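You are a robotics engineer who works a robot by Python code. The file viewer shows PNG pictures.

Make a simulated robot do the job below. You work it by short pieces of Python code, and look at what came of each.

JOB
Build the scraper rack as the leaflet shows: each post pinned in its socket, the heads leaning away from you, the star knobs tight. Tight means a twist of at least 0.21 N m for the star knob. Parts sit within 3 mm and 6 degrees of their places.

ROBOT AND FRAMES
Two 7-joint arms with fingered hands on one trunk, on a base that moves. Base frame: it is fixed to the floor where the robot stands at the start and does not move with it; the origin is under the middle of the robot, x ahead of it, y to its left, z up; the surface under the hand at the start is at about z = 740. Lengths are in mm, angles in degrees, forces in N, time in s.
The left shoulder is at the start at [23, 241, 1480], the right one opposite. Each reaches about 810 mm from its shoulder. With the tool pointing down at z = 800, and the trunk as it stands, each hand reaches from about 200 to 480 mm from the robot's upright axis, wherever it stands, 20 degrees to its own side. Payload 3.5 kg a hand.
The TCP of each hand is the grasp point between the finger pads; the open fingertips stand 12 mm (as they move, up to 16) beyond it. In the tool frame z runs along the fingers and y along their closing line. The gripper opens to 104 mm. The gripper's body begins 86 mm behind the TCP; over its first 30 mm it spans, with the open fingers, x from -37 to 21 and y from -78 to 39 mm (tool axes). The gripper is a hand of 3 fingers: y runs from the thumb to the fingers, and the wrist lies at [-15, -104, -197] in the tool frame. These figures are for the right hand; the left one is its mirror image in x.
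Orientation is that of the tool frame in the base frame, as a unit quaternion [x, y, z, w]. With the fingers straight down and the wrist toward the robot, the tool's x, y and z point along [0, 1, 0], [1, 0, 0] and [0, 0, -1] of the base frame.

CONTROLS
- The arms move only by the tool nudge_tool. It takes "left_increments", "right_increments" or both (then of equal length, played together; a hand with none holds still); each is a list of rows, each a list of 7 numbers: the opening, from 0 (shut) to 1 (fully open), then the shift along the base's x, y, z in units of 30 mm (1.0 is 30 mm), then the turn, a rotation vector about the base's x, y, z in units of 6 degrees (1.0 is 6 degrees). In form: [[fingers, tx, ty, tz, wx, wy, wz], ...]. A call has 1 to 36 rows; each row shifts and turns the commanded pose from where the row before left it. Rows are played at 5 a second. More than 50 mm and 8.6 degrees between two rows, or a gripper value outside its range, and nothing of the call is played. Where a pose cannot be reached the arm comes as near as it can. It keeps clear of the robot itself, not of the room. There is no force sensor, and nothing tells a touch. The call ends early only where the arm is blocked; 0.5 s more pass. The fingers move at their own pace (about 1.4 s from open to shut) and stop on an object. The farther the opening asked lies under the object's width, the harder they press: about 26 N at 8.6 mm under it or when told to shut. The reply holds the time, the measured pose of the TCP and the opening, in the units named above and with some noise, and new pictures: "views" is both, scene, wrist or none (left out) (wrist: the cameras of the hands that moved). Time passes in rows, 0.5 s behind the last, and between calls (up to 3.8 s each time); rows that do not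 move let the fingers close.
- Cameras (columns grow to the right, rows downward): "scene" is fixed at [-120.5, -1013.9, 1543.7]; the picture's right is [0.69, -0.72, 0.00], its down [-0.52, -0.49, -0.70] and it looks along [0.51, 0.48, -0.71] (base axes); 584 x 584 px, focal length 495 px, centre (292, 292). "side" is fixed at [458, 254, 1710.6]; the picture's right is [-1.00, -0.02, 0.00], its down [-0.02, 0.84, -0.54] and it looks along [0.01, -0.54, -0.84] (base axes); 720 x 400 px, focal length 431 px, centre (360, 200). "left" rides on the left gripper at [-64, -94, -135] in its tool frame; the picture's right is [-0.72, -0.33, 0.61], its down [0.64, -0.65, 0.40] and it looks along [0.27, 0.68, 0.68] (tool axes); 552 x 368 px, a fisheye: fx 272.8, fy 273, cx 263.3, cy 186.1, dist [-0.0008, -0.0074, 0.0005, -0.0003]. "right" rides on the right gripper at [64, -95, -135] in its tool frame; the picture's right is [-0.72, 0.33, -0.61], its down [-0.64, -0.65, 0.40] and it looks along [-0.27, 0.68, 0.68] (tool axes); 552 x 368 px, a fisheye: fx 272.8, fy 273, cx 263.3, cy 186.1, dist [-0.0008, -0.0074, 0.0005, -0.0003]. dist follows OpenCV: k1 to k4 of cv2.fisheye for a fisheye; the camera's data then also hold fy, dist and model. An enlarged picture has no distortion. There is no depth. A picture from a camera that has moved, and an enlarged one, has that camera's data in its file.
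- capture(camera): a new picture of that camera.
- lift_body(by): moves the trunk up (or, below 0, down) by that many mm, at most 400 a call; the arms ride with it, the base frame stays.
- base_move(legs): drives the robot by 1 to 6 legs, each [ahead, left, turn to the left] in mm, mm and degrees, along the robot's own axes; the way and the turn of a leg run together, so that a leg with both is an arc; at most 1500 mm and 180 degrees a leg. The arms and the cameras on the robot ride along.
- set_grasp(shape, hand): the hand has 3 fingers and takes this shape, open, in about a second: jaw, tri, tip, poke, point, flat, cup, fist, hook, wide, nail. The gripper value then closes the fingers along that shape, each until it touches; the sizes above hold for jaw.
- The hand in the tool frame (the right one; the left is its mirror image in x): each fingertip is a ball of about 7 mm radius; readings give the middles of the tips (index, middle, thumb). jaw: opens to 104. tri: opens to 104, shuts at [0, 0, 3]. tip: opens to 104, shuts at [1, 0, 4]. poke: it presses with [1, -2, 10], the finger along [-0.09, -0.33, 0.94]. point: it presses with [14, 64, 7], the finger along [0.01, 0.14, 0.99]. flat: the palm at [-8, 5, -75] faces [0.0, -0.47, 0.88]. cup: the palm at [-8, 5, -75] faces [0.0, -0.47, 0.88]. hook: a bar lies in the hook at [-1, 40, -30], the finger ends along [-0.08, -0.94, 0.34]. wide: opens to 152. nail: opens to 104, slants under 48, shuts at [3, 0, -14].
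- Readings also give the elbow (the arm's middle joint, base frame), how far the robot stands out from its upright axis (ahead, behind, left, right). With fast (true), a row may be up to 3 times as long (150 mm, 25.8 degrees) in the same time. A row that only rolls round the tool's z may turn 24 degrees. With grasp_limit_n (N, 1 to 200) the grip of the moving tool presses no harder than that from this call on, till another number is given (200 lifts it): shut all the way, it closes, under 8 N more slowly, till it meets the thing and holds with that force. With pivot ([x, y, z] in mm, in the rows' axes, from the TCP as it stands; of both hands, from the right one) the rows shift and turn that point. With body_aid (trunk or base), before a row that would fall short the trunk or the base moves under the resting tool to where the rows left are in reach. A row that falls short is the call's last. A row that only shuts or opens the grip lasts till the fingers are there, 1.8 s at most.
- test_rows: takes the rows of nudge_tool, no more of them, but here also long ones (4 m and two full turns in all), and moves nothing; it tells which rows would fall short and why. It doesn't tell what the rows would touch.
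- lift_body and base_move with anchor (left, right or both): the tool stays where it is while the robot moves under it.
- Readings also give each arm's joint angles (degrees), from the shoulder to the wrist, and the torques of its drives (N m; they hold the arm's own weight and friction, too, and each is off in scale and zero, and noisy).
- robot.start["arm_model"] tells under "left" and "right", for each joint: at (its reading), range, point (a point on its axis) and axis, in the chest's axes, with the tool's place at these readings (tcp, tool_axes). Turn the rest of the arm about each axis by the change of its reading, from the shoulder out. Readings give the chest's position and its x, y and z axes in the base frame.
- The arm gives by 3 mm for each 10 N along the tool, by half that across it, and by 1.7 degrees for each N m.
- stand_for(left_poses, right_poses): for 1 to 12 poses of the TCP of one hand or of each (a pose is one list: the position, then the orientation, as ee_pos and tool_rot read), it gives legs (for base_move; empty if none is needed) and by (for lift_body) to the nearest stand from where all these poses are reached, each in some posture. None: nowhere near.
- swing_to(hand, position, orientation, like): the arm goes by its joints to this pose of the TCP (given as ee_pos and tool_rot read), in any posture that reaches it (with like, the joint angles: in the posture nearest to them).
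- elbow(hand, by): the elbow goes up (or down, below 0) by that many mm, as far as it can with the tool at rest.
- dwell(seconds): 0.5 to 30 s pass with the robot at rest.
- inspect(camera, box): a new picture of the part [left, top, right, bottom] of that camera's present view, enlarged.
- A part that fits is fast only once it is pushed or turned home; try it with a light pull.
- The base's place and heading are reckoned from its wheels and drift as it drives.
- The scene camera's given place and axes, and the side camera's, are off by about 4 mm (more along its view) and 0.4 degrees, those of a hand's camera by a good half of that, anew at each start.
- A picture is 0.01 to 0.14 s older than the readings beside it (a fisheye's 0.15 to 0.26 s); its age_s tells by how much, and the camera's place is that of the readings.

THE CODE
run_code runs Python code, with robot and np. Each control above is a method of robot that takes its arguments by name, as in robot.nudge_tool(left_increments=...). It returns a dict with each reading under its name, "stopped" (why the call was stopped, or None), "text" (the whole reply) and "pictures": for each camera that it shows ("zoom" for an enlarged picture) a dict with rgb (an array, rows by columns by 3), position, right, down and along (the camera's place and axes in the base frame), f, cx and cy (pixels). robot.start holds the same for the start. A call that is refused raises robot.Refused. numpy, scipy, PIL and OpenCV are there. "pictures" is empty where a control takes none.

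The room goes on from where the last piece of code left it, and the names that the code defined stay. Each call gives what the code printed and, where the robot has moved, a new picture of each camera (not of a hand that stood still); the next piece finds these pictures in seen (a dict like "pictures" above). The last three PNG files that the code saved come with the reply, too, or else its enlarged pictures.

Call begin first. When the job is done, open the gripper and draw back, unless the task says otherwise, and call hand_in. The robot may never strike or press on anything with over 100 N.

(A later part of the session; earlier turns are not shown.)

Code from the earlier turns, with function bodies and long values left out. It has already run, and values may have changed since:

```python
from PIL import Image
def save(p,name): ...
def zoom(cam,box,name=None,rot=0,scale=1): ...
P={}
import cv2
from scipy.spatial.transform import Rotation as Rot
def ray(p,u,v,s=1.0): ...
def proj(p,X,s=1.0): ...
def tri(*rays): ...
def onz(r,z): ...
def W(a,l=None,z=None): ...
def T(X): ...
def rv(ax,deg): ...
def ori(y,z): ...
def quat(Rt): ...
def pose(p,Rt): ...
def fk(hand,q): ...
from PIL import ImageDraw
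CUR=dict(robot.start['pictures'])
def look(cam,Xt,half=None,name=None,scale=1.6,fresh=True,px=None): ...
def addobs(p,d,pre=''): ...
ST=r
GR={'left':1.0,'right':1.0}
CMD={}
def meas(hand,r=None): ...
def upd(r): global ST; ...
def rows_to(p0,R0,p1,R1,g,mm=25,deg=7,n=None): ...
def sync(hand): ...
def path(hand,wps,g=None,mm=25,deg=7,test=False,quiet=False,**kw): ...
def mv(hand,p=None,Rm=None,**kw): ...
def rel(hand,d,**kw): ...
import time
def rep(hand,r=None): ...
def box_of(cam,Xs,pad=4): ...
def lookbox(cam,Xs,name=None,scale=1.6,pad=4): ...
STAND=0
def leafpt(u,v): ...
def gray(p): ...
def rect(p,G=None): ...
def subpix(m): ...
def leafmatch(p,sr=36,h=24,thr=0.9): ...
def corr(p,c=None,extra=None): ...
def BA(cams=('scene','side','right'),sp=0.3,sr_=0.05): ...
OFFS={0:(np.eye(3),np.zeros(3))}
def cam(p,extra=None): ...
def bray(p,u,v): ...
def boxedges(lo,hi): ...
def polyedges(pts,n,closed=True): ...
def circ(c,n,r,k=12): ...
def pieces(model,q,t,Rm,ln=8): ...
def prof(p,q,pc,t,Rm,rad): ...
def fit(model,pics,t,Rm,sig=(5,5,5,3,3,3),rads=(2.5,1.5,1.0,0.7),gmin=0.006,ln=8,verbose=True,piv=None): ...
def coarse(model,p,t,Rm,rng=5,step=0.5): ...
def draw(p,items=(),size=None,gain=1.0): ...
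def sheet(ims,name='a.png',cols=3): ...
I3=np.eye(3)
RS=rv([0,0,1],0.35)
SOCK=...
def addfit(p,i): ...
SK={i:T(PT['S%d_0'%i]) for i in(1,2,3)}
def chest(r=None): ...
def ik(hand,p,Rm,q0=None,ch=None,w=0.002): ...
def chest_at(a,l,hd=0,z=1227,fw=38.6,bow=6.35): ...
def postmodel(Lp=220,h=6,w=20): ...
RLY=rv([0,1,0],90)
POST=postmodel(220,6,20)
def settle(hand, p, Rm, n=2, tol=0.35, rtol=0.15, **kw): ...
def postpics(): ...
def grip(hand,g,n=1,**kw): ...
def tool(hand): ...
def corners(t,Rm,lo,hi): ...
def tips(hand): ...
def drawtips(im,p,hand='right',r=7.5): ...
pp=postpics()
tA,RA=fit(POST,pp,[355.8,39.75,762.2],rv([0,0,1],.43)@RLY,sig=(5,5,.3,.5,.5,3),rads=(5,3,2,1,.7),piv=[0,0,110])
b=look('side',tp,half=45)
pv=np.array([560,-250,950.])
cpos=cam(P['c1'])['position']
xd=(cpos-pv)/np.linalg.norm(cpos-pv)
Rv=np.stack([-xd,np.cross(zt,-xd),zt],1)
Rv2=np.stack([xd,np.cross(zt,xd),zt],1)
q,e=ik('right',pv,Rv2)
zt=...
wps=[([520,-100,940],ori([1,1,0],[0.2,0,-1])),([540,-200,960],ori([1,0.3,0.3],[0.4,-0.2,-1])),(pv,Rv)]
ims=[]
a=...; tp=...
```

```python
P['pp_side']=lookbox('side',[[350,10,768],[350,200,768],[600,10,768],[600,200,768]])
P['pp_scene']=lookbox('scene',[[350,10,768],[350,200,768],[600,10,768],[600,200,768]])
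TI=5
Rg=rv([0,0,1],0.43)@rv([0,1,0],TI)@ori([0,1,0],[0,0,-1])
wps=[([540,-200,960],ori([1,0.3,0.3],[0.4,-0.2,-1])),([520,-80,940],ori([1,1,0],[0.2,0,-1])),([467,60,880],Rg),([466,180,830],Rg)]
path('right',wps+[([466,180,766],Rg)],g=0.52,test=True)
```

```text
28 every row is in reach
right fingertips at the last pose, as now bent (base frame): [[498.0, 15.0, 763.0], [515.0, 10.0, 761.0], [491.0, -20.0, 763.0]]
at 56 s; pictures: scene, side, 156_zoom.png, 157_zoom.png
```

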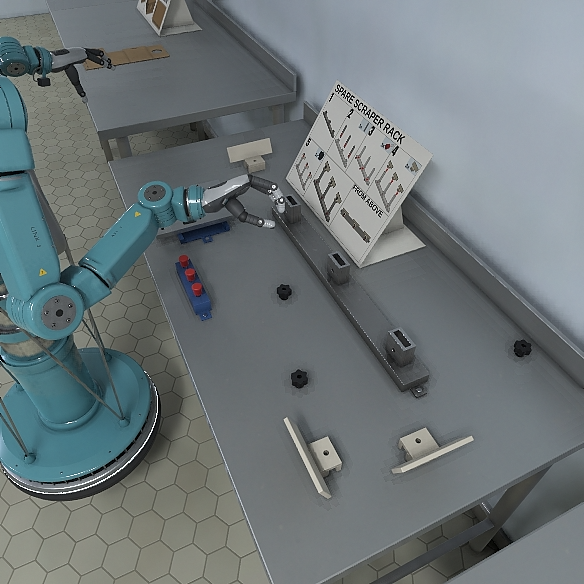

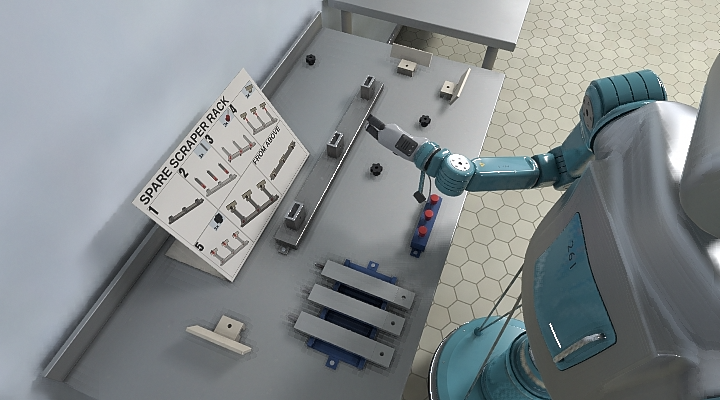

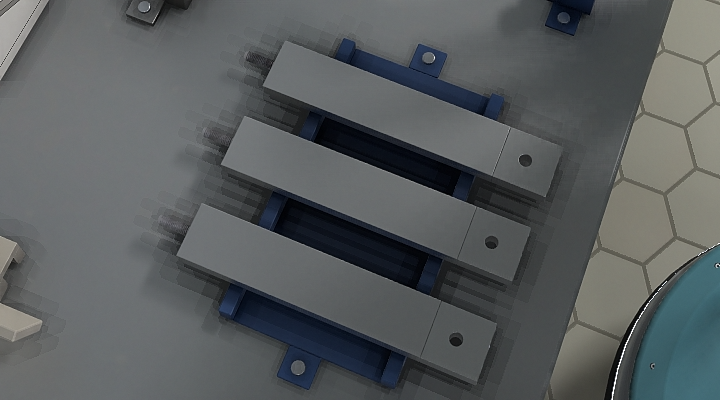

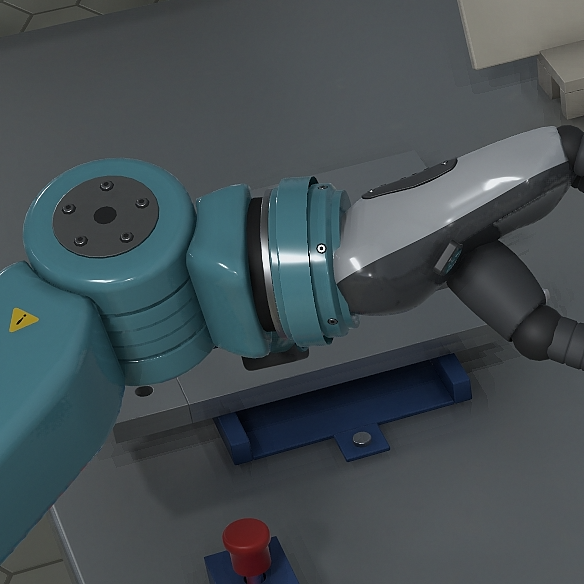

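```python
path('right',wps,g=0.52); upd(robot.dwell(seconds=0.5))
a=lookbox('right',corners(np.array([354.8,179.4,762.2]),RLY,[-10,-25,-5],[10,25,130]))
tC,RC=fit(POST,[a,P['cp'],P['pp_side']],[354.8,179.3,762.2],rv([0,0,1],.43)@RLY,sig=(2,2,1,.3,.3,1),piv=[0,0,110],rads=(1.5,1,.7))
c=tC+RC@[0,0,111]; print(c,RC[:,2]*1000)
mv('right',[c[0],c[1],780],Rg,mm=12); upd(robot.dwell(seconds=0.5))
settle('right',[c[0],c[1],780],Rg)
rel('right',[0,0,-14],mm=5); upd(robot.dwell(seconds=0.5)); rep('right'); print(tips('right'))
def gripview(name='a.png',hand='right',items=(),half=55,cams=('side',)):
    tp,tR=tool(hand); a=look(hand,tp,half=half); ps=[a]+[look(c,tp,half=half*0.8) for c in cams]
    sheet([drawtips(draw(p,items,size=600 if p['cam']!='side' else 800,gain=1.4),p,hand,6.5) for p in ps],name,cols=3); return ps
_=gripview(items=[(POST,tC,RC)])
```

```text
right p=[464.  178.2 830.8] w=52.5 q=[44, 9, -42, 77, 53, -71, -32] tq=[10.54, -0.78, 4.26, 4.5, 0.36, 0.5, 0.04] zc=1227.2 | err=[-2.  -1.8  0.8] rot=[-0.3, -0.28, -0.13]
fit t [354.94, 179.26, 762.42] rot [0.12, 90.16, 0.71] shift [0.14, -0.14, -0.09, 0.53, 0.17, -0.05] [('right', 29, 110, 0.11), ('scene', 73, 117, 0.08), ('side', 100, 110, 0.04)]
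[465.9 180.  762.1] [1000.     6.6   -2.8]
right p=[464.8 178.  779.9] w=52.5 q=[42, 7, -42, 68, 54, -64, -38] tq=[10.55, -1.68, 3.85, 4.73, 0.45, 0.41, 0.04] zc=1227.2 | err=[-1.1 -2.  -0.1] rot=[-0.16, -0.37, -0.14]
settled [465.5 178.6 780.2] off [-0.4 -1.4  0.2] [0.07, 0.26, -0.15] cmd-off [ 1.4  1.7 -0.1]
right p=[466.2 179.9 766.3] w=52.5 q=[42, 6, -42, 64, 55, -62, -41] tq=[10.39, -1.8, 3.59, 4.56, 0.47, 0.38, 0.01] zc=1227.2 | err=[-0.8 -0.3  0.2] rot=[-0.03, 0.16, -0.43]
right p=[466.2 179.7 766.3] w=52.5 q=[42, 6, -42, 64, 55, -62, -41] tq=[10.74, -1.03, 3.66, 4.5, 0.47, 0.35, 0.01] zc=1227.2 | err=[-0.8 -0.6  0.2] rot=[-0.03, 0.16, -0.43]
[[459.2 213.7 762.9]
 [476.5 213.4 761.2]
 [465.8 144.9 762.5]]
at 68 s; pictures: scene, right, side, a.png
```

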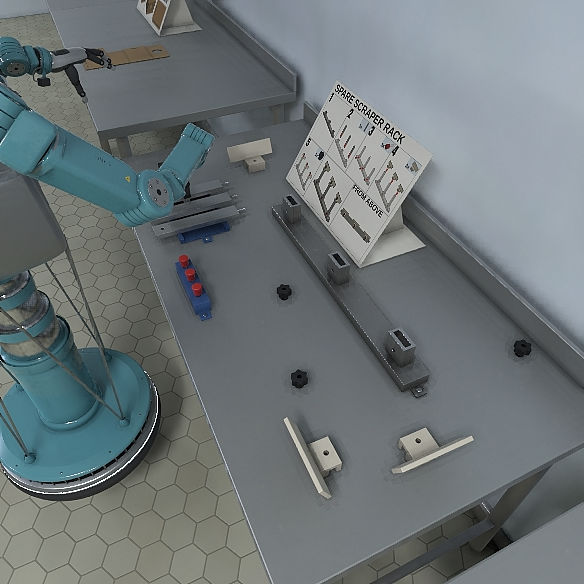

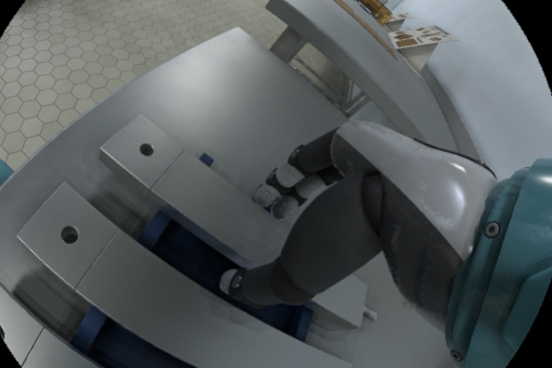

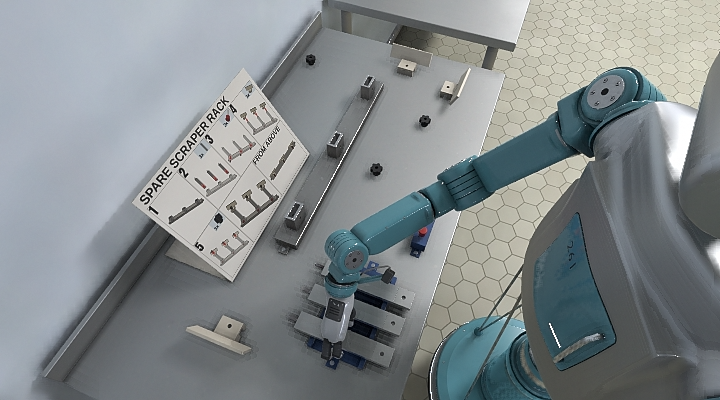

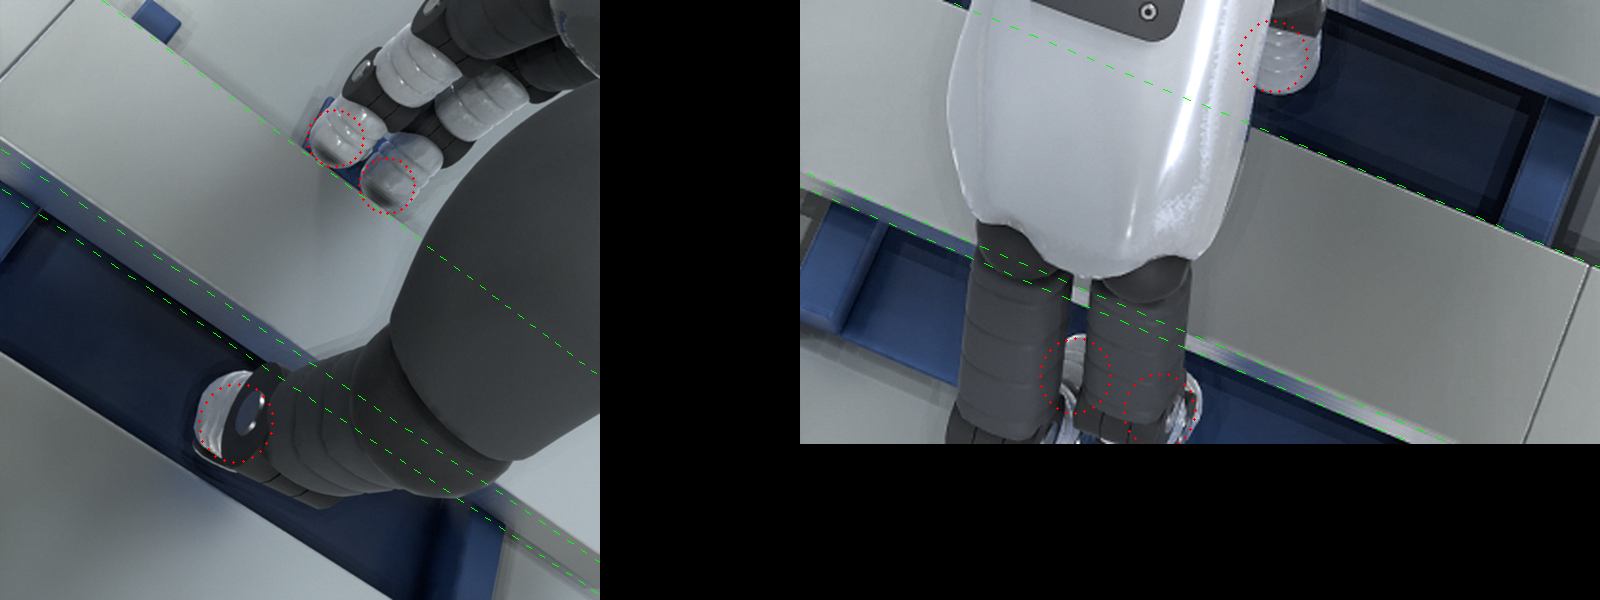

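```python
def postfit(t,Rm,cams=('right','side'),**kw):
    ps=[lookbox(c,corners(t,Rm,[-12,-28,-8],[12,28,150 if c=='right' else 240])) for c in cams]
    kw.setdefault('rads',(2.5,1.5,1,.7)); kw.setdefault('piv',[0,0,110])
    t,Rm=fit(POST,ps,t,Rm,**kw); return t,Rm,ps
t,Rm=tC,RC
for g in [0.37,0.335,0.30]:
    grip('right',g,3); upd(robot.dwell(seconds=1.0)); print(ST['right_gripper_width'],ST['right_fingertips'])
    t,Rm,ps=postfit(t,Rm)
_=gripview(items=[(POST,t,Rm)])
```

```text
right p=[466.2 179.9 766.4] w=37.8 q=[42, 6, -42, 64, 55, -62, -41] tq=[10.78, -0.86, 3.71, 4.34, 0.39, 0.16, 0.02] zc=1227.2 | err=[-0.8 -0.3  0.3] rot=[-0.03, 0.16, -0.43]
37.9 [[5.6, 27.4, 4.3], [-10.8, 26.6, 3.9], [1.6, -26.4, 2.4]]
fit t [354.79, 178.87, 764.3] rot [-0.1, 90.24, 0.66] shift [-0.15, -0.19, 1.74, -0.18, 0.07, 0.11] [('right', 43, 110, 0.05), ('side', 73, 110, 0.06)]
right p=[466.1 179.8 766.2] w=36.4 q=[42, 6, -42, 64, 55, -62, -41] tq=[10.84, -1.33, 3.63, 4.14, 0.34, 0.22, -0.01] zc=1227.2 | err=[-0.8 -0.5  0.1] rot=[-0.03, 0.16, -0.43]
36.4 [[5.3, 25.5, 3.2], [-10.9, 26.3, 4.2], [0.2, -24.9, 3.1]]
fit t [354.79, 178.67, 764.16] rot [-0.62, 90.44, 0.06] shift [-0.0, -0.32, -0.54, -0.71, 0.2, -0.05] [('right', 34, 110, 0.21), ('side', 81, 110, 0.12)]
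right p=[466.2 179.6 766.1] w=35.7 q=[42, 6, -42, 64, 55, -62, -41] tq=[10.94, -1.26, 3.9, 4.48, 0.4, 0.34, 0.01] zc=1227.2 | err=[-0.8 -0.7  0. ] rot=[-0.03, 0.16, -0.43]
33.3 [[5.5, 25.2, 4.7], [-10.9, 26.3, 4.2], [0.4, -25.1, 3.0]]
fit t [354.75, 178.64, 764.05] rot [-0.58, 90.21, 0.14] shift [-0.03, 0.04, 0.34, 0.08, -0.24, 0.03] [('right', 34, 110, 0.13), ('side', 78, 110, 0.09)]
at 74 s; pictures: scene, right, side, a.png
```

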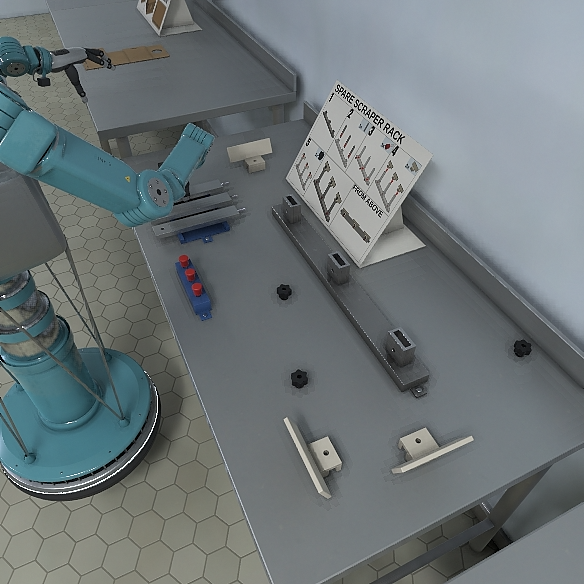

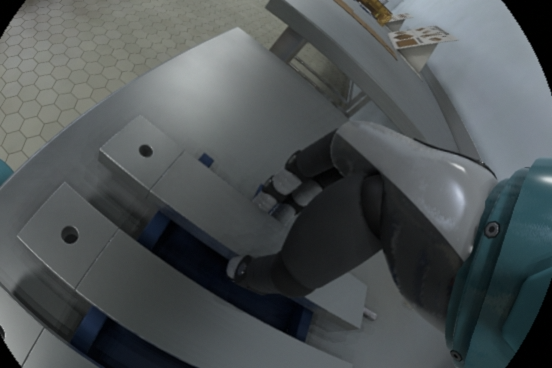

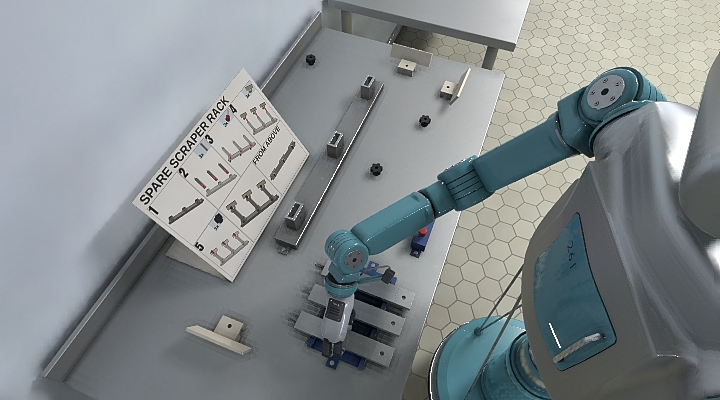

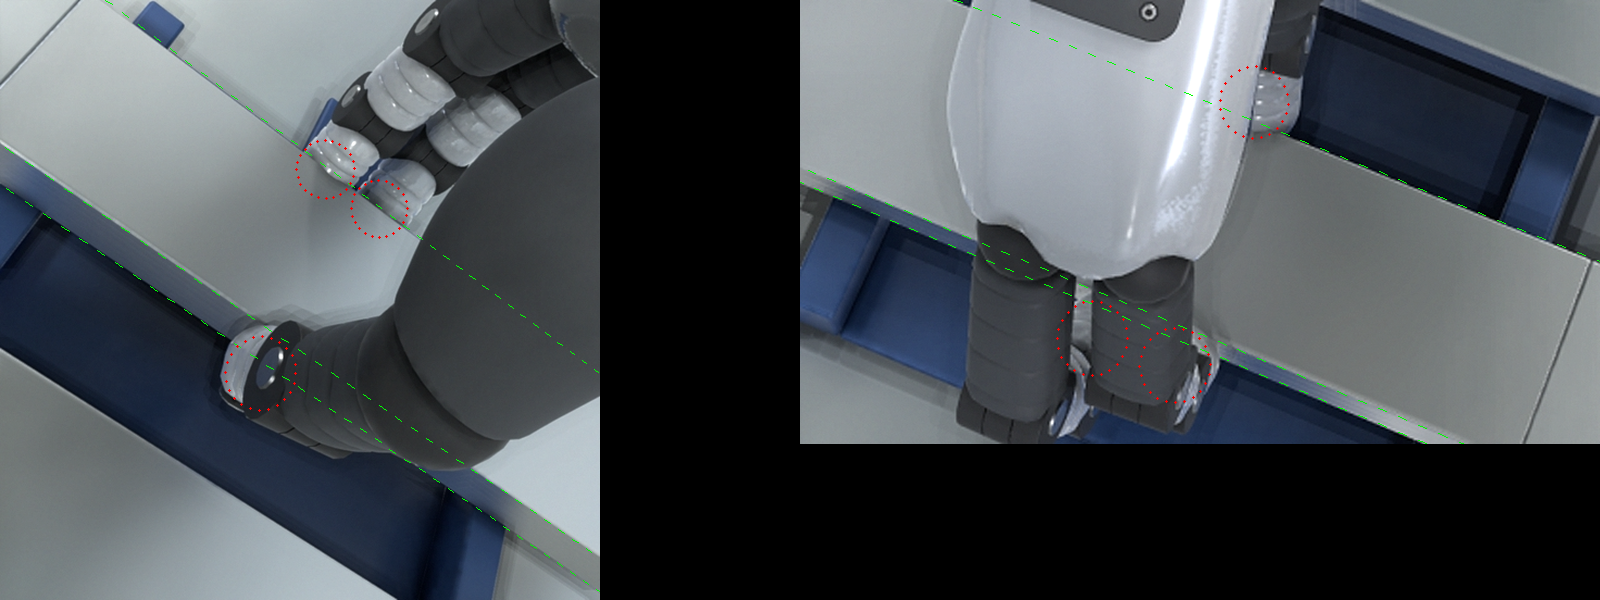

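```python
def inhand(t,Rm,hand='right'):
    tp,tR=tool(hand); return (tR.T@(t-tp),tR.T@Rm)
def fromhand(HP,hand='right'):
    tp,tR=tool(hand); return tp+tR@HP[0],tR@HP[1]
def track(HP,rads=(2.5,1.5,1,.7),cams=('right',)):
    t,Rm=fromhand(HP); t,Rm,ps=postfit(t,Rm,cams=cams,rads=rads,verbose=False); H=inhand(t,Rm)
    print('t=%.1f'%ST['time_s'],'w',ST['right_gripper_width'],'mid in tool',np.round(H[0]+H[1]@[0,0,111],2).tolist(),'rot in tool',np.round(Rot.from_matrix(H[1]@HP0[1].T).as_rotvec()*180/np.pi,2).tolist(),'ends z',round(t[2],1),round((t+Rm@[0,0,220])[2],1))
    return H,ps
HP0=inhand(t,Rm); HP,_=track(HP0)
rel('right',[0,0,6],mm=2); HP,_=track(HP,rads=(4,2.5,1.5,1,.7))
for i in range(3):
    upd(robot.dwell(seconds=2)); HP,ps=track(HP)
print(ST['right_fingertips'])
sheet([draw(ps[0],[(POST,*fromhand(HP))],size=700,gain=1.4)])
```

```text
t=74.3 w 33.3 mid in tool [-1.14, 1.53, 5.75] rot in tool [-0.03, -0.36, 0.2] ends z 760.4 761.0
right p=[466.6 180.4 769.9] w=34.6 q=[42, 7, -42, 65, 54, -63, -40] tq=[12.45, -2.66, 4.33, 5.17, 0.77, 0.55, 0.04] zc=1227.2 | err=[-0.3  0.2 -2.2] rot=[-0.14, 0.13, -0.42]
t=75.4 w 34.6 mid in tool [1.35, -0.7, 3.5] rot in tool [0.03, -0.12, 0.12] ends z 766.7 766.4
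t=77.4 w 34.6 mid in tool [-1.16, -0.64, 5.31] rot in tool [-0.08, 0.55, -0.53] ends z 768.3 765.4
t=79.4 w 34.6 mid in tool [-1.13, -0.56, 5.22] rot in tool [-0.19, 0.39, -0.46] ends z 768.1 765.8
t=81.4 w 35.3 mid in tool [-0.55, -0.46, 5.1] rot in tool [-0.17, -0.36, 0.88] ends z 766.8 767.4
[[6.5, 24.7, 3.6], [-10.1, 25.8, 4.1], [0.4, -25.0, 3.0]]
at 81 s; pictures: scene, right, side, a.png
```

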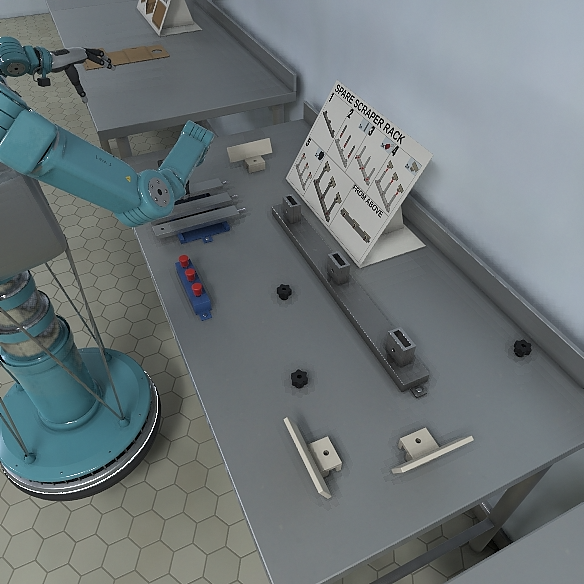

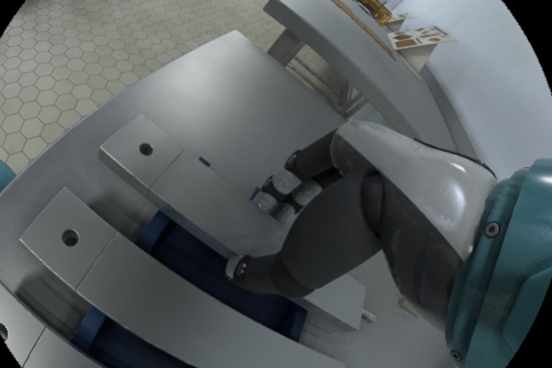

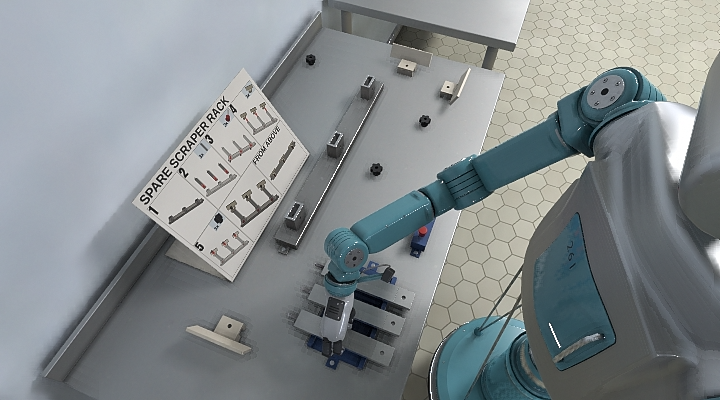

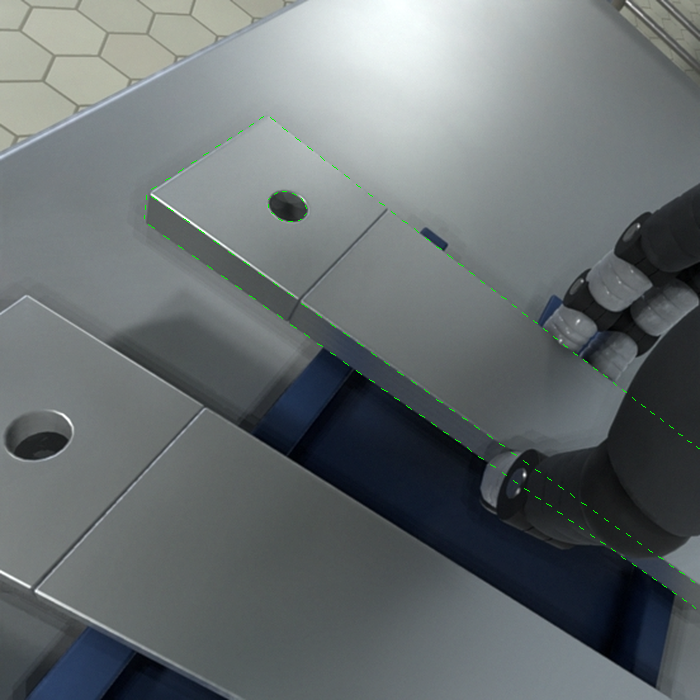

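```python
def mon_start(X,half=14):
    global MON
    CUR['right']=robot.capture(camera='right')['pictures']['right']
    uv=proj(CUR['right'],W(X))[0]; d=np.linalg.norm(W(X)-CUR['right']['position']); h=max(35,half*2*273/d)
    box=np.round([max(0,uv[0]-h),max(0,uv[1]-h),min(552,uv[0]+h),min(368,uv[1]+h)]); z=zoom('right',box)
    u=proj(z,W(X))[0].astype(int); ppm=z['f']/((W(X)-z['position'])@z['along']); k=int(half*ppm*0.7)
    MON=(box,gray(z)[u[1]-k:u[1]+k,u[0]-k:u[0]+k].copy(),u-k,ppm)
def mon():
    box,tm,u0,ppm=MON; z=zoom('right',box); s=subpix(cv2.matchTemplate(gray(z),tm,cv2.TM_CCOEFF_NORMED))
    print('t=%.1f'%ST['time_s'],'w',ST['right_gripper_width'],'slip mm',None if s is None else (np.round((np.array(s[:2])-u0)/ppm,2).tolist(),round(float(s[2]),2)))
t,Rm=fromhand(HP); mon_start(t+Rm@[-6,0,22])
for i in range(4):
    upd(robot.dwell(seconds=3)); mon()
t,Rm,ps=postfit(t,Rm); HP=inhand(t,Rm); print(HP[0]+HP[1]@[0,0,111])
sheet([draw(ps[0],[(POST,t,Rm)],size=500,gain=1.4),draw(ps[1],[(POST,t,Rm)],size=800,gain=1.4)])
```

```text
t=84.4 w 34.1 slip mm ([0.07, -0.31], 0.99)
t=87.4 w 33.5 slip mm ([-0.29, 0.29], 0.99)
t=90.4 w 34.7 slip mm ([0.8, -0.69], 0.99)
t=93.4 w 34.7 slip mm ([0.32, 0.14], 0.98)
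fit t [355.28, 179.85, 768.18] rot [1.25, 90.84, 0.38] shift [0.1, -0.4, -0.52, 1.24, 0.99, -0.01] [('right', 51, 110, 0.1), ('side', 23, 110, 0.22)]
[-0.7 -0.9  5.6]
at 93 s; pictures: scene, side, a.png
```

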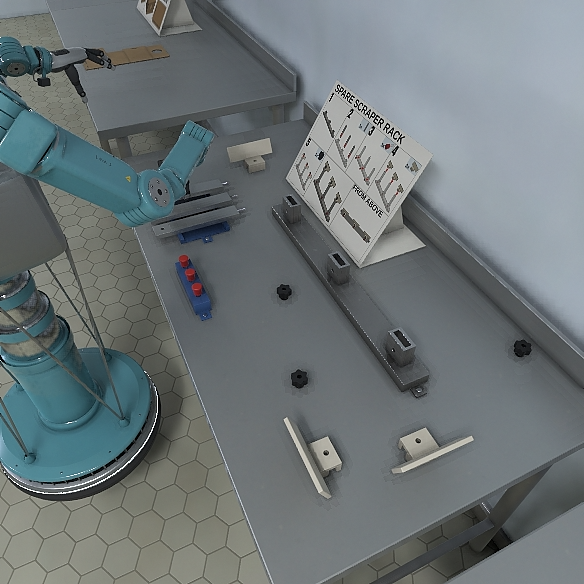

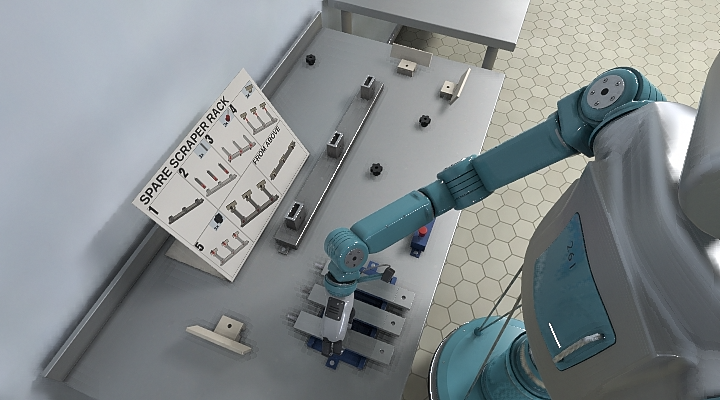

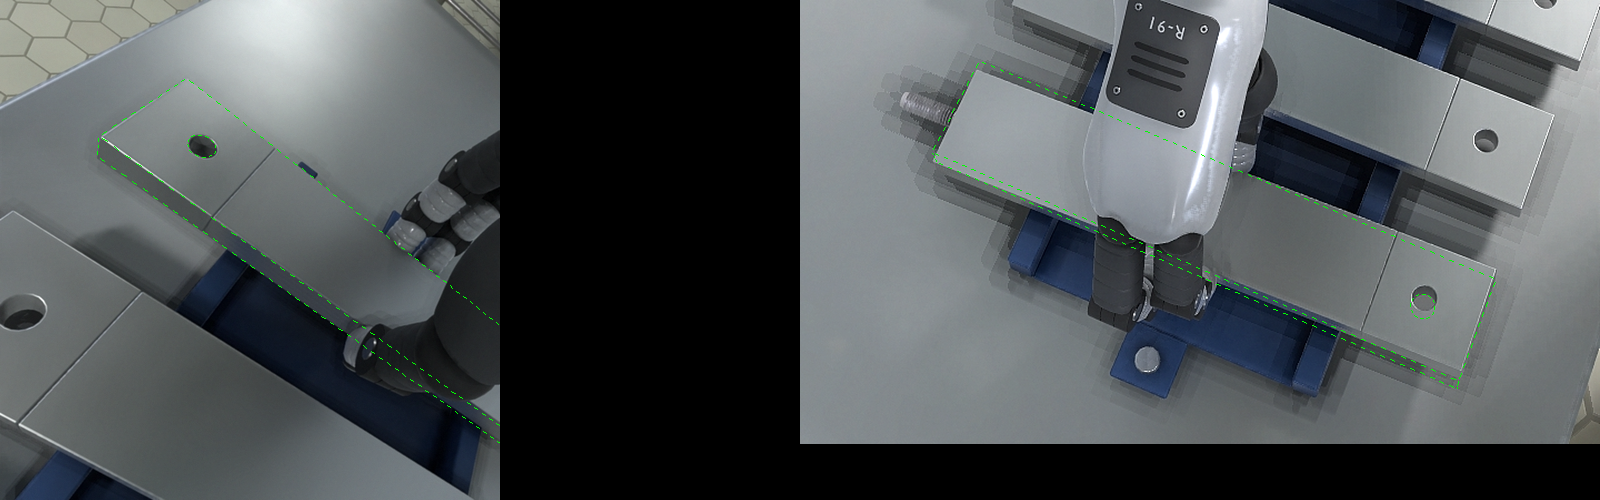

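```python
def score(model,pics,t,Rm,ln=8):
    s=[]
    for p in pics:
        q=cam(p); pc=pieces(model,q,t,Rm,ln); g,o,m,n,ok,ppm=prof(p,q,pc,t,Rm,0.8)
        w=np.exp(-0.5*(o/max(1.0,0.25*ppm))**2); s.append((np.sqrt(np.minimum((g*w).max(1),0.04)/0.04)*ok).sum())
    return np.array(s)
def mfit(model,pics,t,Rm,n=14,st=(2,2,2,1.5,1.5,1.5),piv=(0,0,0),sig=(5,5,5,3,3,3),seed=0,ln=8,**kw):
    rg=np.random.default_rng(seed); best=None; t=np.array(t,float); piv=np.array(piv,float)
    for i in range(n):
        x=rg.normal(size=6)*np.array(st)*(i>0); R_=Rot.from_rotvec(np.radians(x[3:])).as_matrix()@Rm; t_=t+Rm@piv+x[:3]-R_@piv
        t_,R_=fit(model,pics,t_,R_,sig=sig,rads=(4,2.5,1.5,1) if i%2==0 else (2.5,1.5,1),piv=piv,verbose=False,ln=ln)
        s=score(model,pics,t_,R_,ln).sum()
        if best is None or s>best[0]: best=(s,t_,R_)
        if i==n//2: t,Rm=best[1:]; st=np.array(st)*0.6
    return fit(model,pics,best[1],best[2],sig=sig,rads=(1,.7),piv=piv,ln=ln,**kw)
t0=time.time(); t,Rm=mfit(POST,ps,t,Rm,piv=[0,0,110]); print(time.time()-t0)
HP=inhand(t,Rm); print(HP[0]+HP[1]@[0,0,111],Rot.from_matrix(HP[1]@HP0[1].T).as_rotvec()*180/np.pi, t, t+Rm@[0,0,220])
sheet([draw(ps[0],[(POST,t,Rm)],size=500,gain=1.4),draw(ps[1],[(POST,t,Rm)],size=800,gain=1.4)])
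```

```text
fit t [355.87, 176.94, 772.18] rot [-0.99, 92.65, 0.42] shift [-0.24, -0.01, -0.08, -0.27, 0.02, 0.02] [('right', 59, 110, 0.07), ('side', 70, 117, 0.04)]
2.0363411903381348
[-1.1 -1.   5.1] [ 0.1  2.4 -0.5] [355.9 176.9 772.2] [575.6 180.3 762. ]
at 93 s; pictures: a.png
```

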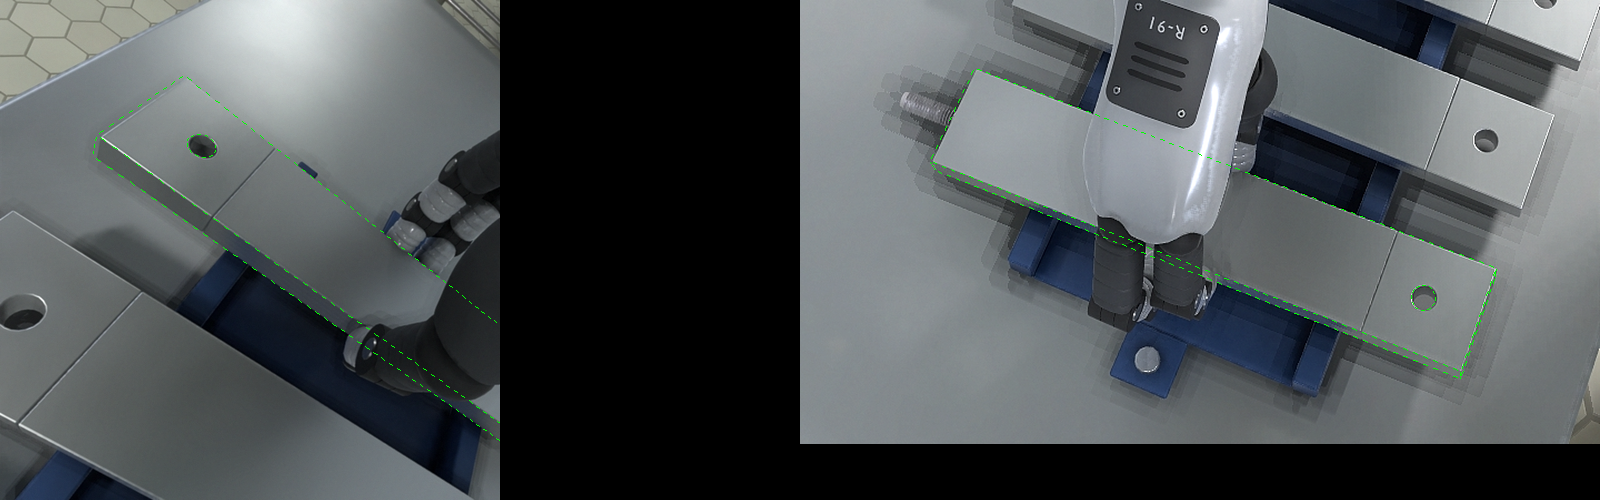

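```python
def track(HP,cams=('right','side'),n=10,show=False,**kw):
    t,Rm=fromhand(HP); ps=[lookbox(c,corners(t,Rm,[-14,-30,-10],[14,30,150 if c=='right' else 240])) for c in cams]
    t,Rm=mfit(POST,ps,t,Rm,piv=[0,0,110],n=n,verbose=False,**kw); H=inhand(t,Rm)
    print('t=%.1f'%ST['time_s'],'w',ST['right_gripper_width'],'mid in tool',H[0]+H[1]@[0,0,111],'rot in tool',Rot.from_matrix(H[1]@HP0[1].T).as_rotvec()*180/np.pi,'ends',t,t+Rm@[0,0,220],'score',score(POST,ps,t,Rm))
    if show: sheet([draw(p,[(POST,t,Rm)],size=500 if p['cam']!='side' else 720,gain=1.4) for p in ps])
    return H,ps
rel('right',[0,0,8],mm=2); HP,ps=track(HP)
for i in range(3):
    upd(robot.dwell(seconds=3)); HP,ps=track(HP,show=True)
print(ST['right_fingertips'])
```

```text
right p=[465.9 179.  779.9] w=34.6 q=[42, 7, -42, 67, 54, -64, -38] tq=[12.42, -1.63, 4.49, 5.38, 0.73, 0.48, 0.06] zc=1227.2 | err=[-1.1 -1.2 -0.2] rot=[-0.03, 0.16, -0.43]
t=94.5 w 34.6 mid in tool [-0.9 -0.3  3.4] rot in tool [0.  2.5 0.1] ends [355.6 178.3 781.7] [575.4 179.1 771.3] score [ 67.3 102.3]
t=97.5 w 34.6 mid in tool [-0.8 -0.3  3.5] rot in tool [0.2 2.6 0.2] ends [355.5 178.4 781.6] [575.3 179.1 770.9] score [ 66.7 102.8]
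t=100.5 w 34.6 mid in tool [-1.1 -0.1  3.4] rot in tool [-0.1  2.7 -0.2] ends [355.8 177.8 781.8] [575.5 180.  770.7] score [ 66.9 103. ]
t=103.5 w 34.6 mid in tool [-0.9 -0.1  3.3] rot in tool [-0.6  2.9 -0.2] ends [355.6 177.9 782.2] [575.3 180.  770.5] score [ 65.5 102.3]
[[6.5, 24.7, 3.6], [-11.8, 26.1, 3.6], [0.8, -24.7, 2.6]]
at 104 s; pictures: scene, right, side, a.png
```

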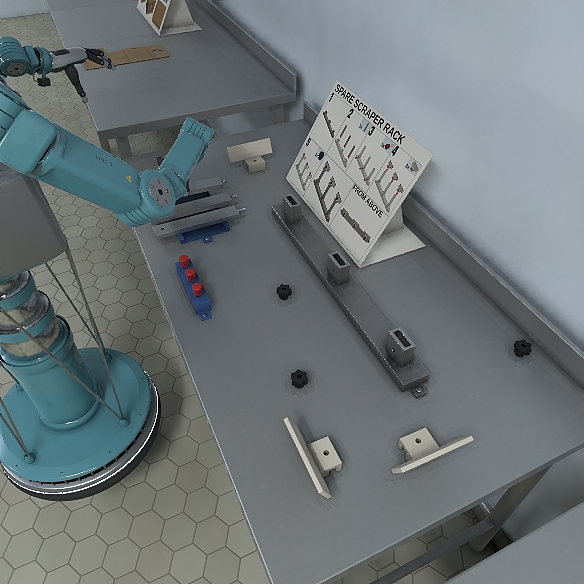

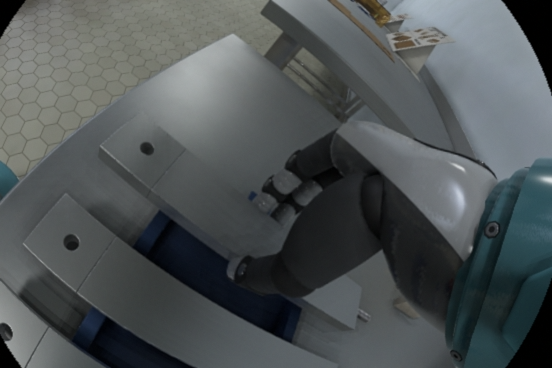

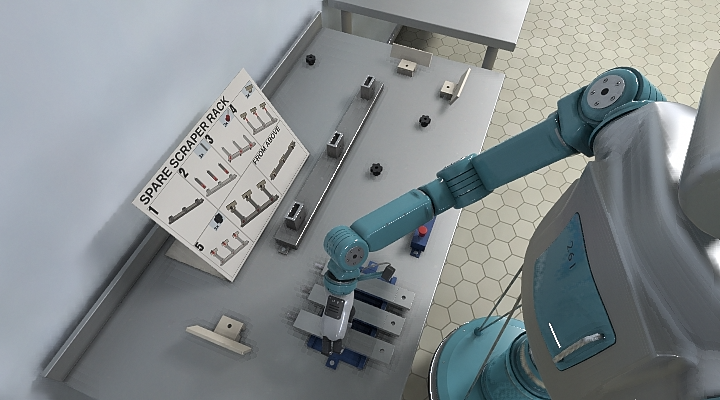

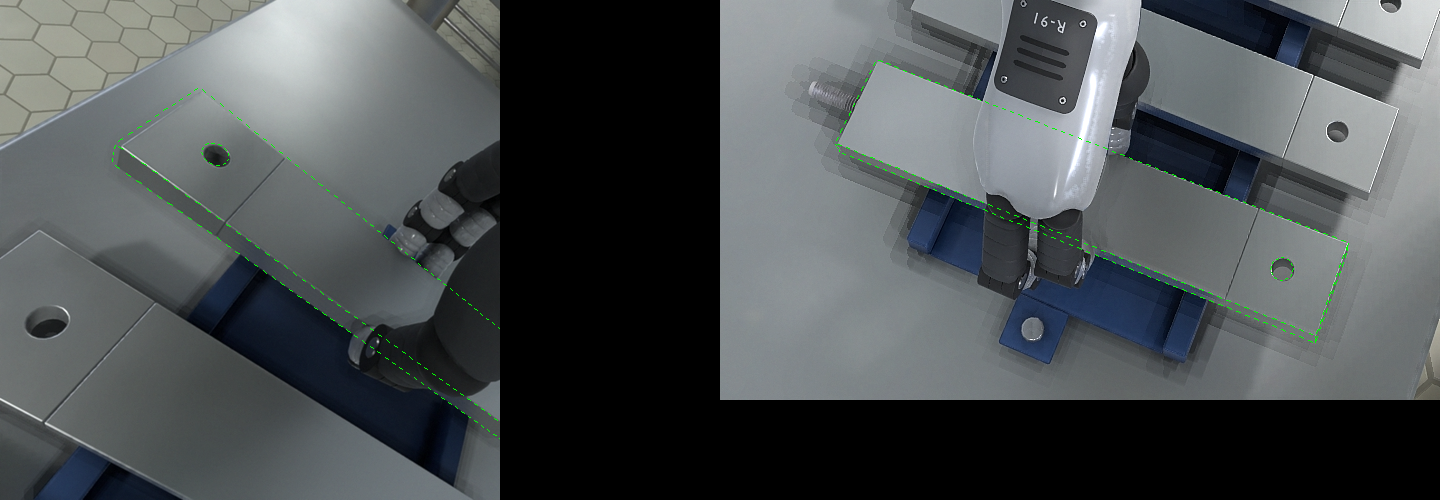

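```python
from scipy.spatial.transform import Slerp
def spath(hand,wps,g=None,mm=12,deg=5,test=False,quiet=False,**kw):
    # smooth start and stop along the waypoints (robot frame, commanded pose)
    p0,R0=CMD[hand]; g=GR[hand] if g is None else g; ps=[p0];Rs=[R0]
    for p1,R1 in wps:
        ps.append(ps[-1] if p1 is None else np.array(p1,float)); Rs.append(Rs[-1] if R1 is None else R1)
    ps=np.array(ps); ro=Rot.from_matrix(np.array(Rs))
    d=[max(np.linalg.norm(ps[i+1]-ps[i])/mm,np.degrees((ro[i+1]*ro[i].inv()).magnitude())/deg,1e-3) for i in range(len(wps))]
    s=np.concatenate([[0],np.cumsum(d)]); n=int(np.ceil(s[-1]))+2
    k=int(np.ceil(n/36)); n=int(np.ceil(s[-1]/k))+2
    if n>36: k+=1; n=int(np.ceil(s[-1]/k))+2
    v=np.minimum(np.minimum(np.arange(1,n+1),np.arange(n,0,-1))/3,1); ss=np.concatenate([[0],np.cumsum(np.tile(v,k))]); ss=np.clip(ss/ss[-1]*s[-1],0,s[-1])
    PP=np.stack([np.interp(ss,s,ps[:,i]) for i in range(3)],1); RR=Slerp(s,ro)(ss).as_matrix()
    rows=[rows_to(PP[i],RR[i],PP[i+1],RR[i+1],g,n=1)[0] for i in range(len(ss)-1)]
    if test:
        rows=[];
        for i in range(len(ps)-1): rows+=rows_to(ps[i],Rs[i],ps[i+1],Rs[i+1],g,40,8)
        txt=robot.test_rows(**{hand+'_increments':rows[:36]})['text'].split('\n')[0]; print(len(rows),txt); return 'every row' in txt
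    GR[hand]=g
    for j in range(k):
        r=upd(robot.nudge_tool(**{hand+'_increments':rows[j*n:(j+1)*n]},**kw)); CMD[hand]=(PP[(j+1)*n],RR[(j+1)*n])
        if r['stopped'] or 'out of reach' in r['text'] or 'short' in r['text']:
            rep(hand); sync(hand); raise RuntimeError('move ended early')
    if not quiet: rep(hand)
    return r
def torob(p,Rm):
    Ro,to=OFFS[STAND]; return Ro.T@(np.array(p,float)-to),Ro.T@Rm
def toolfor(HP,t,Rm):
    tR=Rm@HP[1].T; return torob(np.array(t,float)-tR@HP[0],tR)
pI,RI=toolfor(HP,SK[1]+[0,0,25],RS); print(pI,RI[:,2]*100)
Rh=Slerp([0,1],Rot.from_matrix([CMD['right'][1],RI]))([0.15,0.55]).as_matrix()
wps=[([470,175,830],Rh[0]),([530,110,905],Rh[1]),([620,0,pI[2]],RI),(pI,RI)]
ok=spath('right',wps+[(pI-[0,0,76],RI)],test=True)
if ok:
    spath('right',wps[:3]); upd(robot.dwell(seconds=0.5)); HP,ps=track(HP,cams=('right','side','scene'),show=True,st=(3,3,3,3,3,2),n=20)
```

```text
[687.5 -41.8 951.8] [99.9  0.1 -3.8]
17 every row is in reach
right p=[619.8  -1.5 952.2] w=34.6 q=[13, 34, -29, 108, -36, -20, -20] tq=[7.67, 4.55, 5.6, 5.61, -0.57, 0.65, -0.13] zc=1227.2 | err=[-0.2 -1.5  0.4] rot=[0.04, 0.09, -0.27]
t=110.1 w 34.6 mid in tool [-0.2  0.9  5.3] rot in tool [-0.2  3.9  0.8] ends [622.8   1.1 841.1] [ 626.9   -2.2 1061. ] score [ 75.2 102.  102. ]
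at 110 s; pictures: scene, right, side
```

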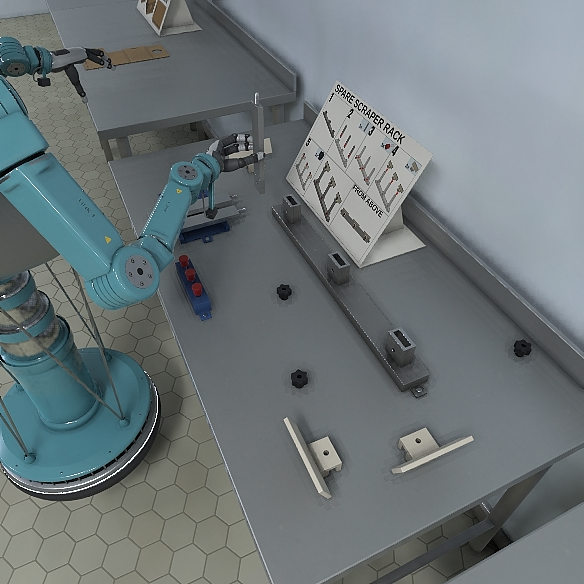

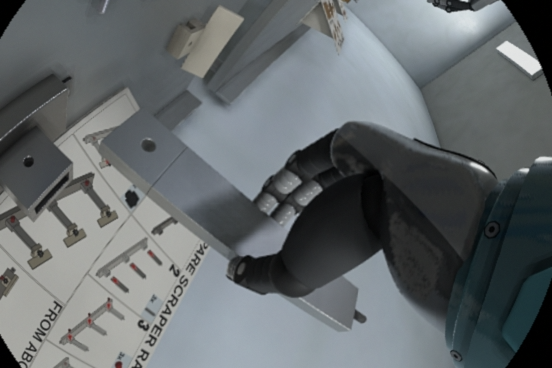

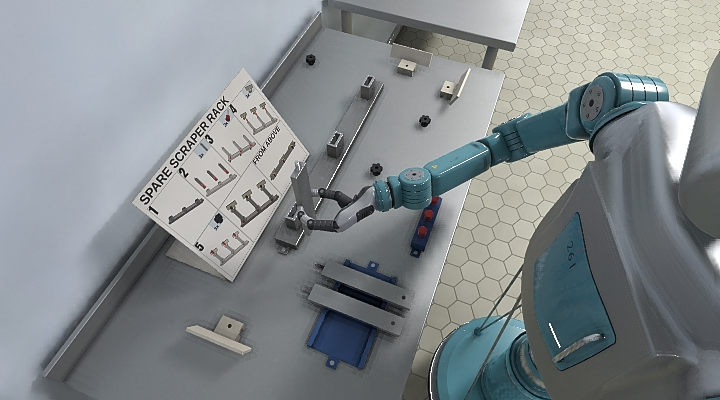

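```python
_cnt=[0]
def sheet(ims,name=None,cols=3):
    _cnt[0]+=1; name='s%03d.png'%_cnt[0]
    rows=[ims[i:i+cols] for i in range(0,len(ims),cols)]
    o=Image.new('RGB',(max(sum(i.width for i in r) for r in rows),sum(max(i.height for i in r) for r in rows))); y=0
    for r in rows:
        x=0
        for i in r: o.paste(i,(x,y)); x+=i.width
        y+=max(i.height for i in r)
    o.save(name)
_cam0=cam
def cam(p,extra=None):
    q=_cam0(p)
    if 'shift' in p: q['position']=q['position']+p['shift']
    return q
def lookw(c,Xs,**kw):
    # Xs in the map frame
    if c in('left','right'): Xs=[torob(x,I3)[0] for x in Xs]
    return lookbox(c,Xs,**kw)
def register(p,model,t,Rm,rng=3,others=(),verbose=True):
    p.pop('shift',None); t1=coarse(model,p,t,Rm,rng=rng)
    s_=(3,3,3,.01,.01,.01) if p['cam'] in('left','right') else (.7,.7,.7,.01,.01,.01)
    t1,_=fit(model,[p],t1,Rm,sig=s_,rads=(1.2,.8,.6),verbose=False); p['shift']=np.array(t)-t1
    for o in others: o['shift']=p['shift']
    if verbose: print('reg',p['cam'],p['shift'],end='; ')
def postvs(i,HP,cams=('right','side','scene'),show=True,n=10):
    t,Rm=fromhand(HP); near=[];whole=[]
    for c in cams:
        a=lookw(c,corners(SK[i],RS,[-18,-30,-50],[18,30,0])+corners(t,Rm,[-10,-24,-4],[10,24,45]),pad=2)
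        b=lookw(c,corners(t,Rm,[-12,-26,0],[12,26,170 if c=='right' else 235]))
        register(a,SOCK,SK[i],RS,others=[b]); near.append(a); whole.append(b)
    zb=max(0,SK[i][2]-t[2]); model=POST if zb==0 else [e for e in boxedges([-6,-20,zb+2],[6,20,220]) if max(e[0][2],e[1][2])>219]
    t,Rm=mfit(model,near+whole,t,Rm,piv=[0,0,110],n=n,st=(1.5,1.5,1.5,1,1,1),verbose=False); H=inhand(t,Rm)
    print('\nfoot-socket',np.round(t-SK[i],2).tolist(),'tilt',np.round(Rot.from_matrix(Rm@RS.T).as_rotvec()*180/np.pi,2).tolist(),'mid in tool',H[0]+H[1]@[0,0,111],'score',score(model,near+whole,t,Rm))
    if show: sheet([draw(p,[(SOCK,SK[i],RS),(model,t,Rm)],size=520 if p['cam']!='side' else 936,gain=1.5).crop((0,0,520,520) if p['cam']!='side' else (208,0,728,520)) for p in near])
    return H,t,Rm
def correct(t,Rm,t1,R1,hand='right',**kw):
    # move the hand so that the held part goes from (t,Rm) to (t1,R1)
    tp,tR=tool(hand); dR=R1@Rm.T; tp1=np.array(t1)+dR@(tp-t); Ro,_=OFFS[STAND]
    return spath(hand,[(CMD[hand][0]+Ro.T@(tp1-tp),Ro.T@dR@Ro@CMD[hand][1])],**kw)
t,Rm=fromhand(HP); correct(t,Rm,SK[1]+[0,0,12],RS); upd(robot.dwell(seconds=1))
HP,t,Rm=postvs(1,HP)
```

```text
right p=[684.9 -44.  939.6] w=35.2 q=[17, 35, -23, 94, -36, -6, -18] tq=[9.45, 5.32, 6.05, 5.94, -0.15, 0.41, -0.1] zc=1227.2 | err=[-1.1 -2.6  0.3] rot=[0.3, 0.06, -0.47]
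reg right [-0.1 -1.2  0.6]; reg side [ 0.4 -0.1  0.5]; reg scene [-0.1  0.   0.2]; 
foot-socket [-1.39, -1.55, 13.23] tilt [-0.39, 0.21, -1.11] mid in tool [-1.1  0.9  5.2] score [ 43.1  40.3  42.3  80.5 106.6 110.3]
at 113 s; pictures: scene, right, side, s001.png
```

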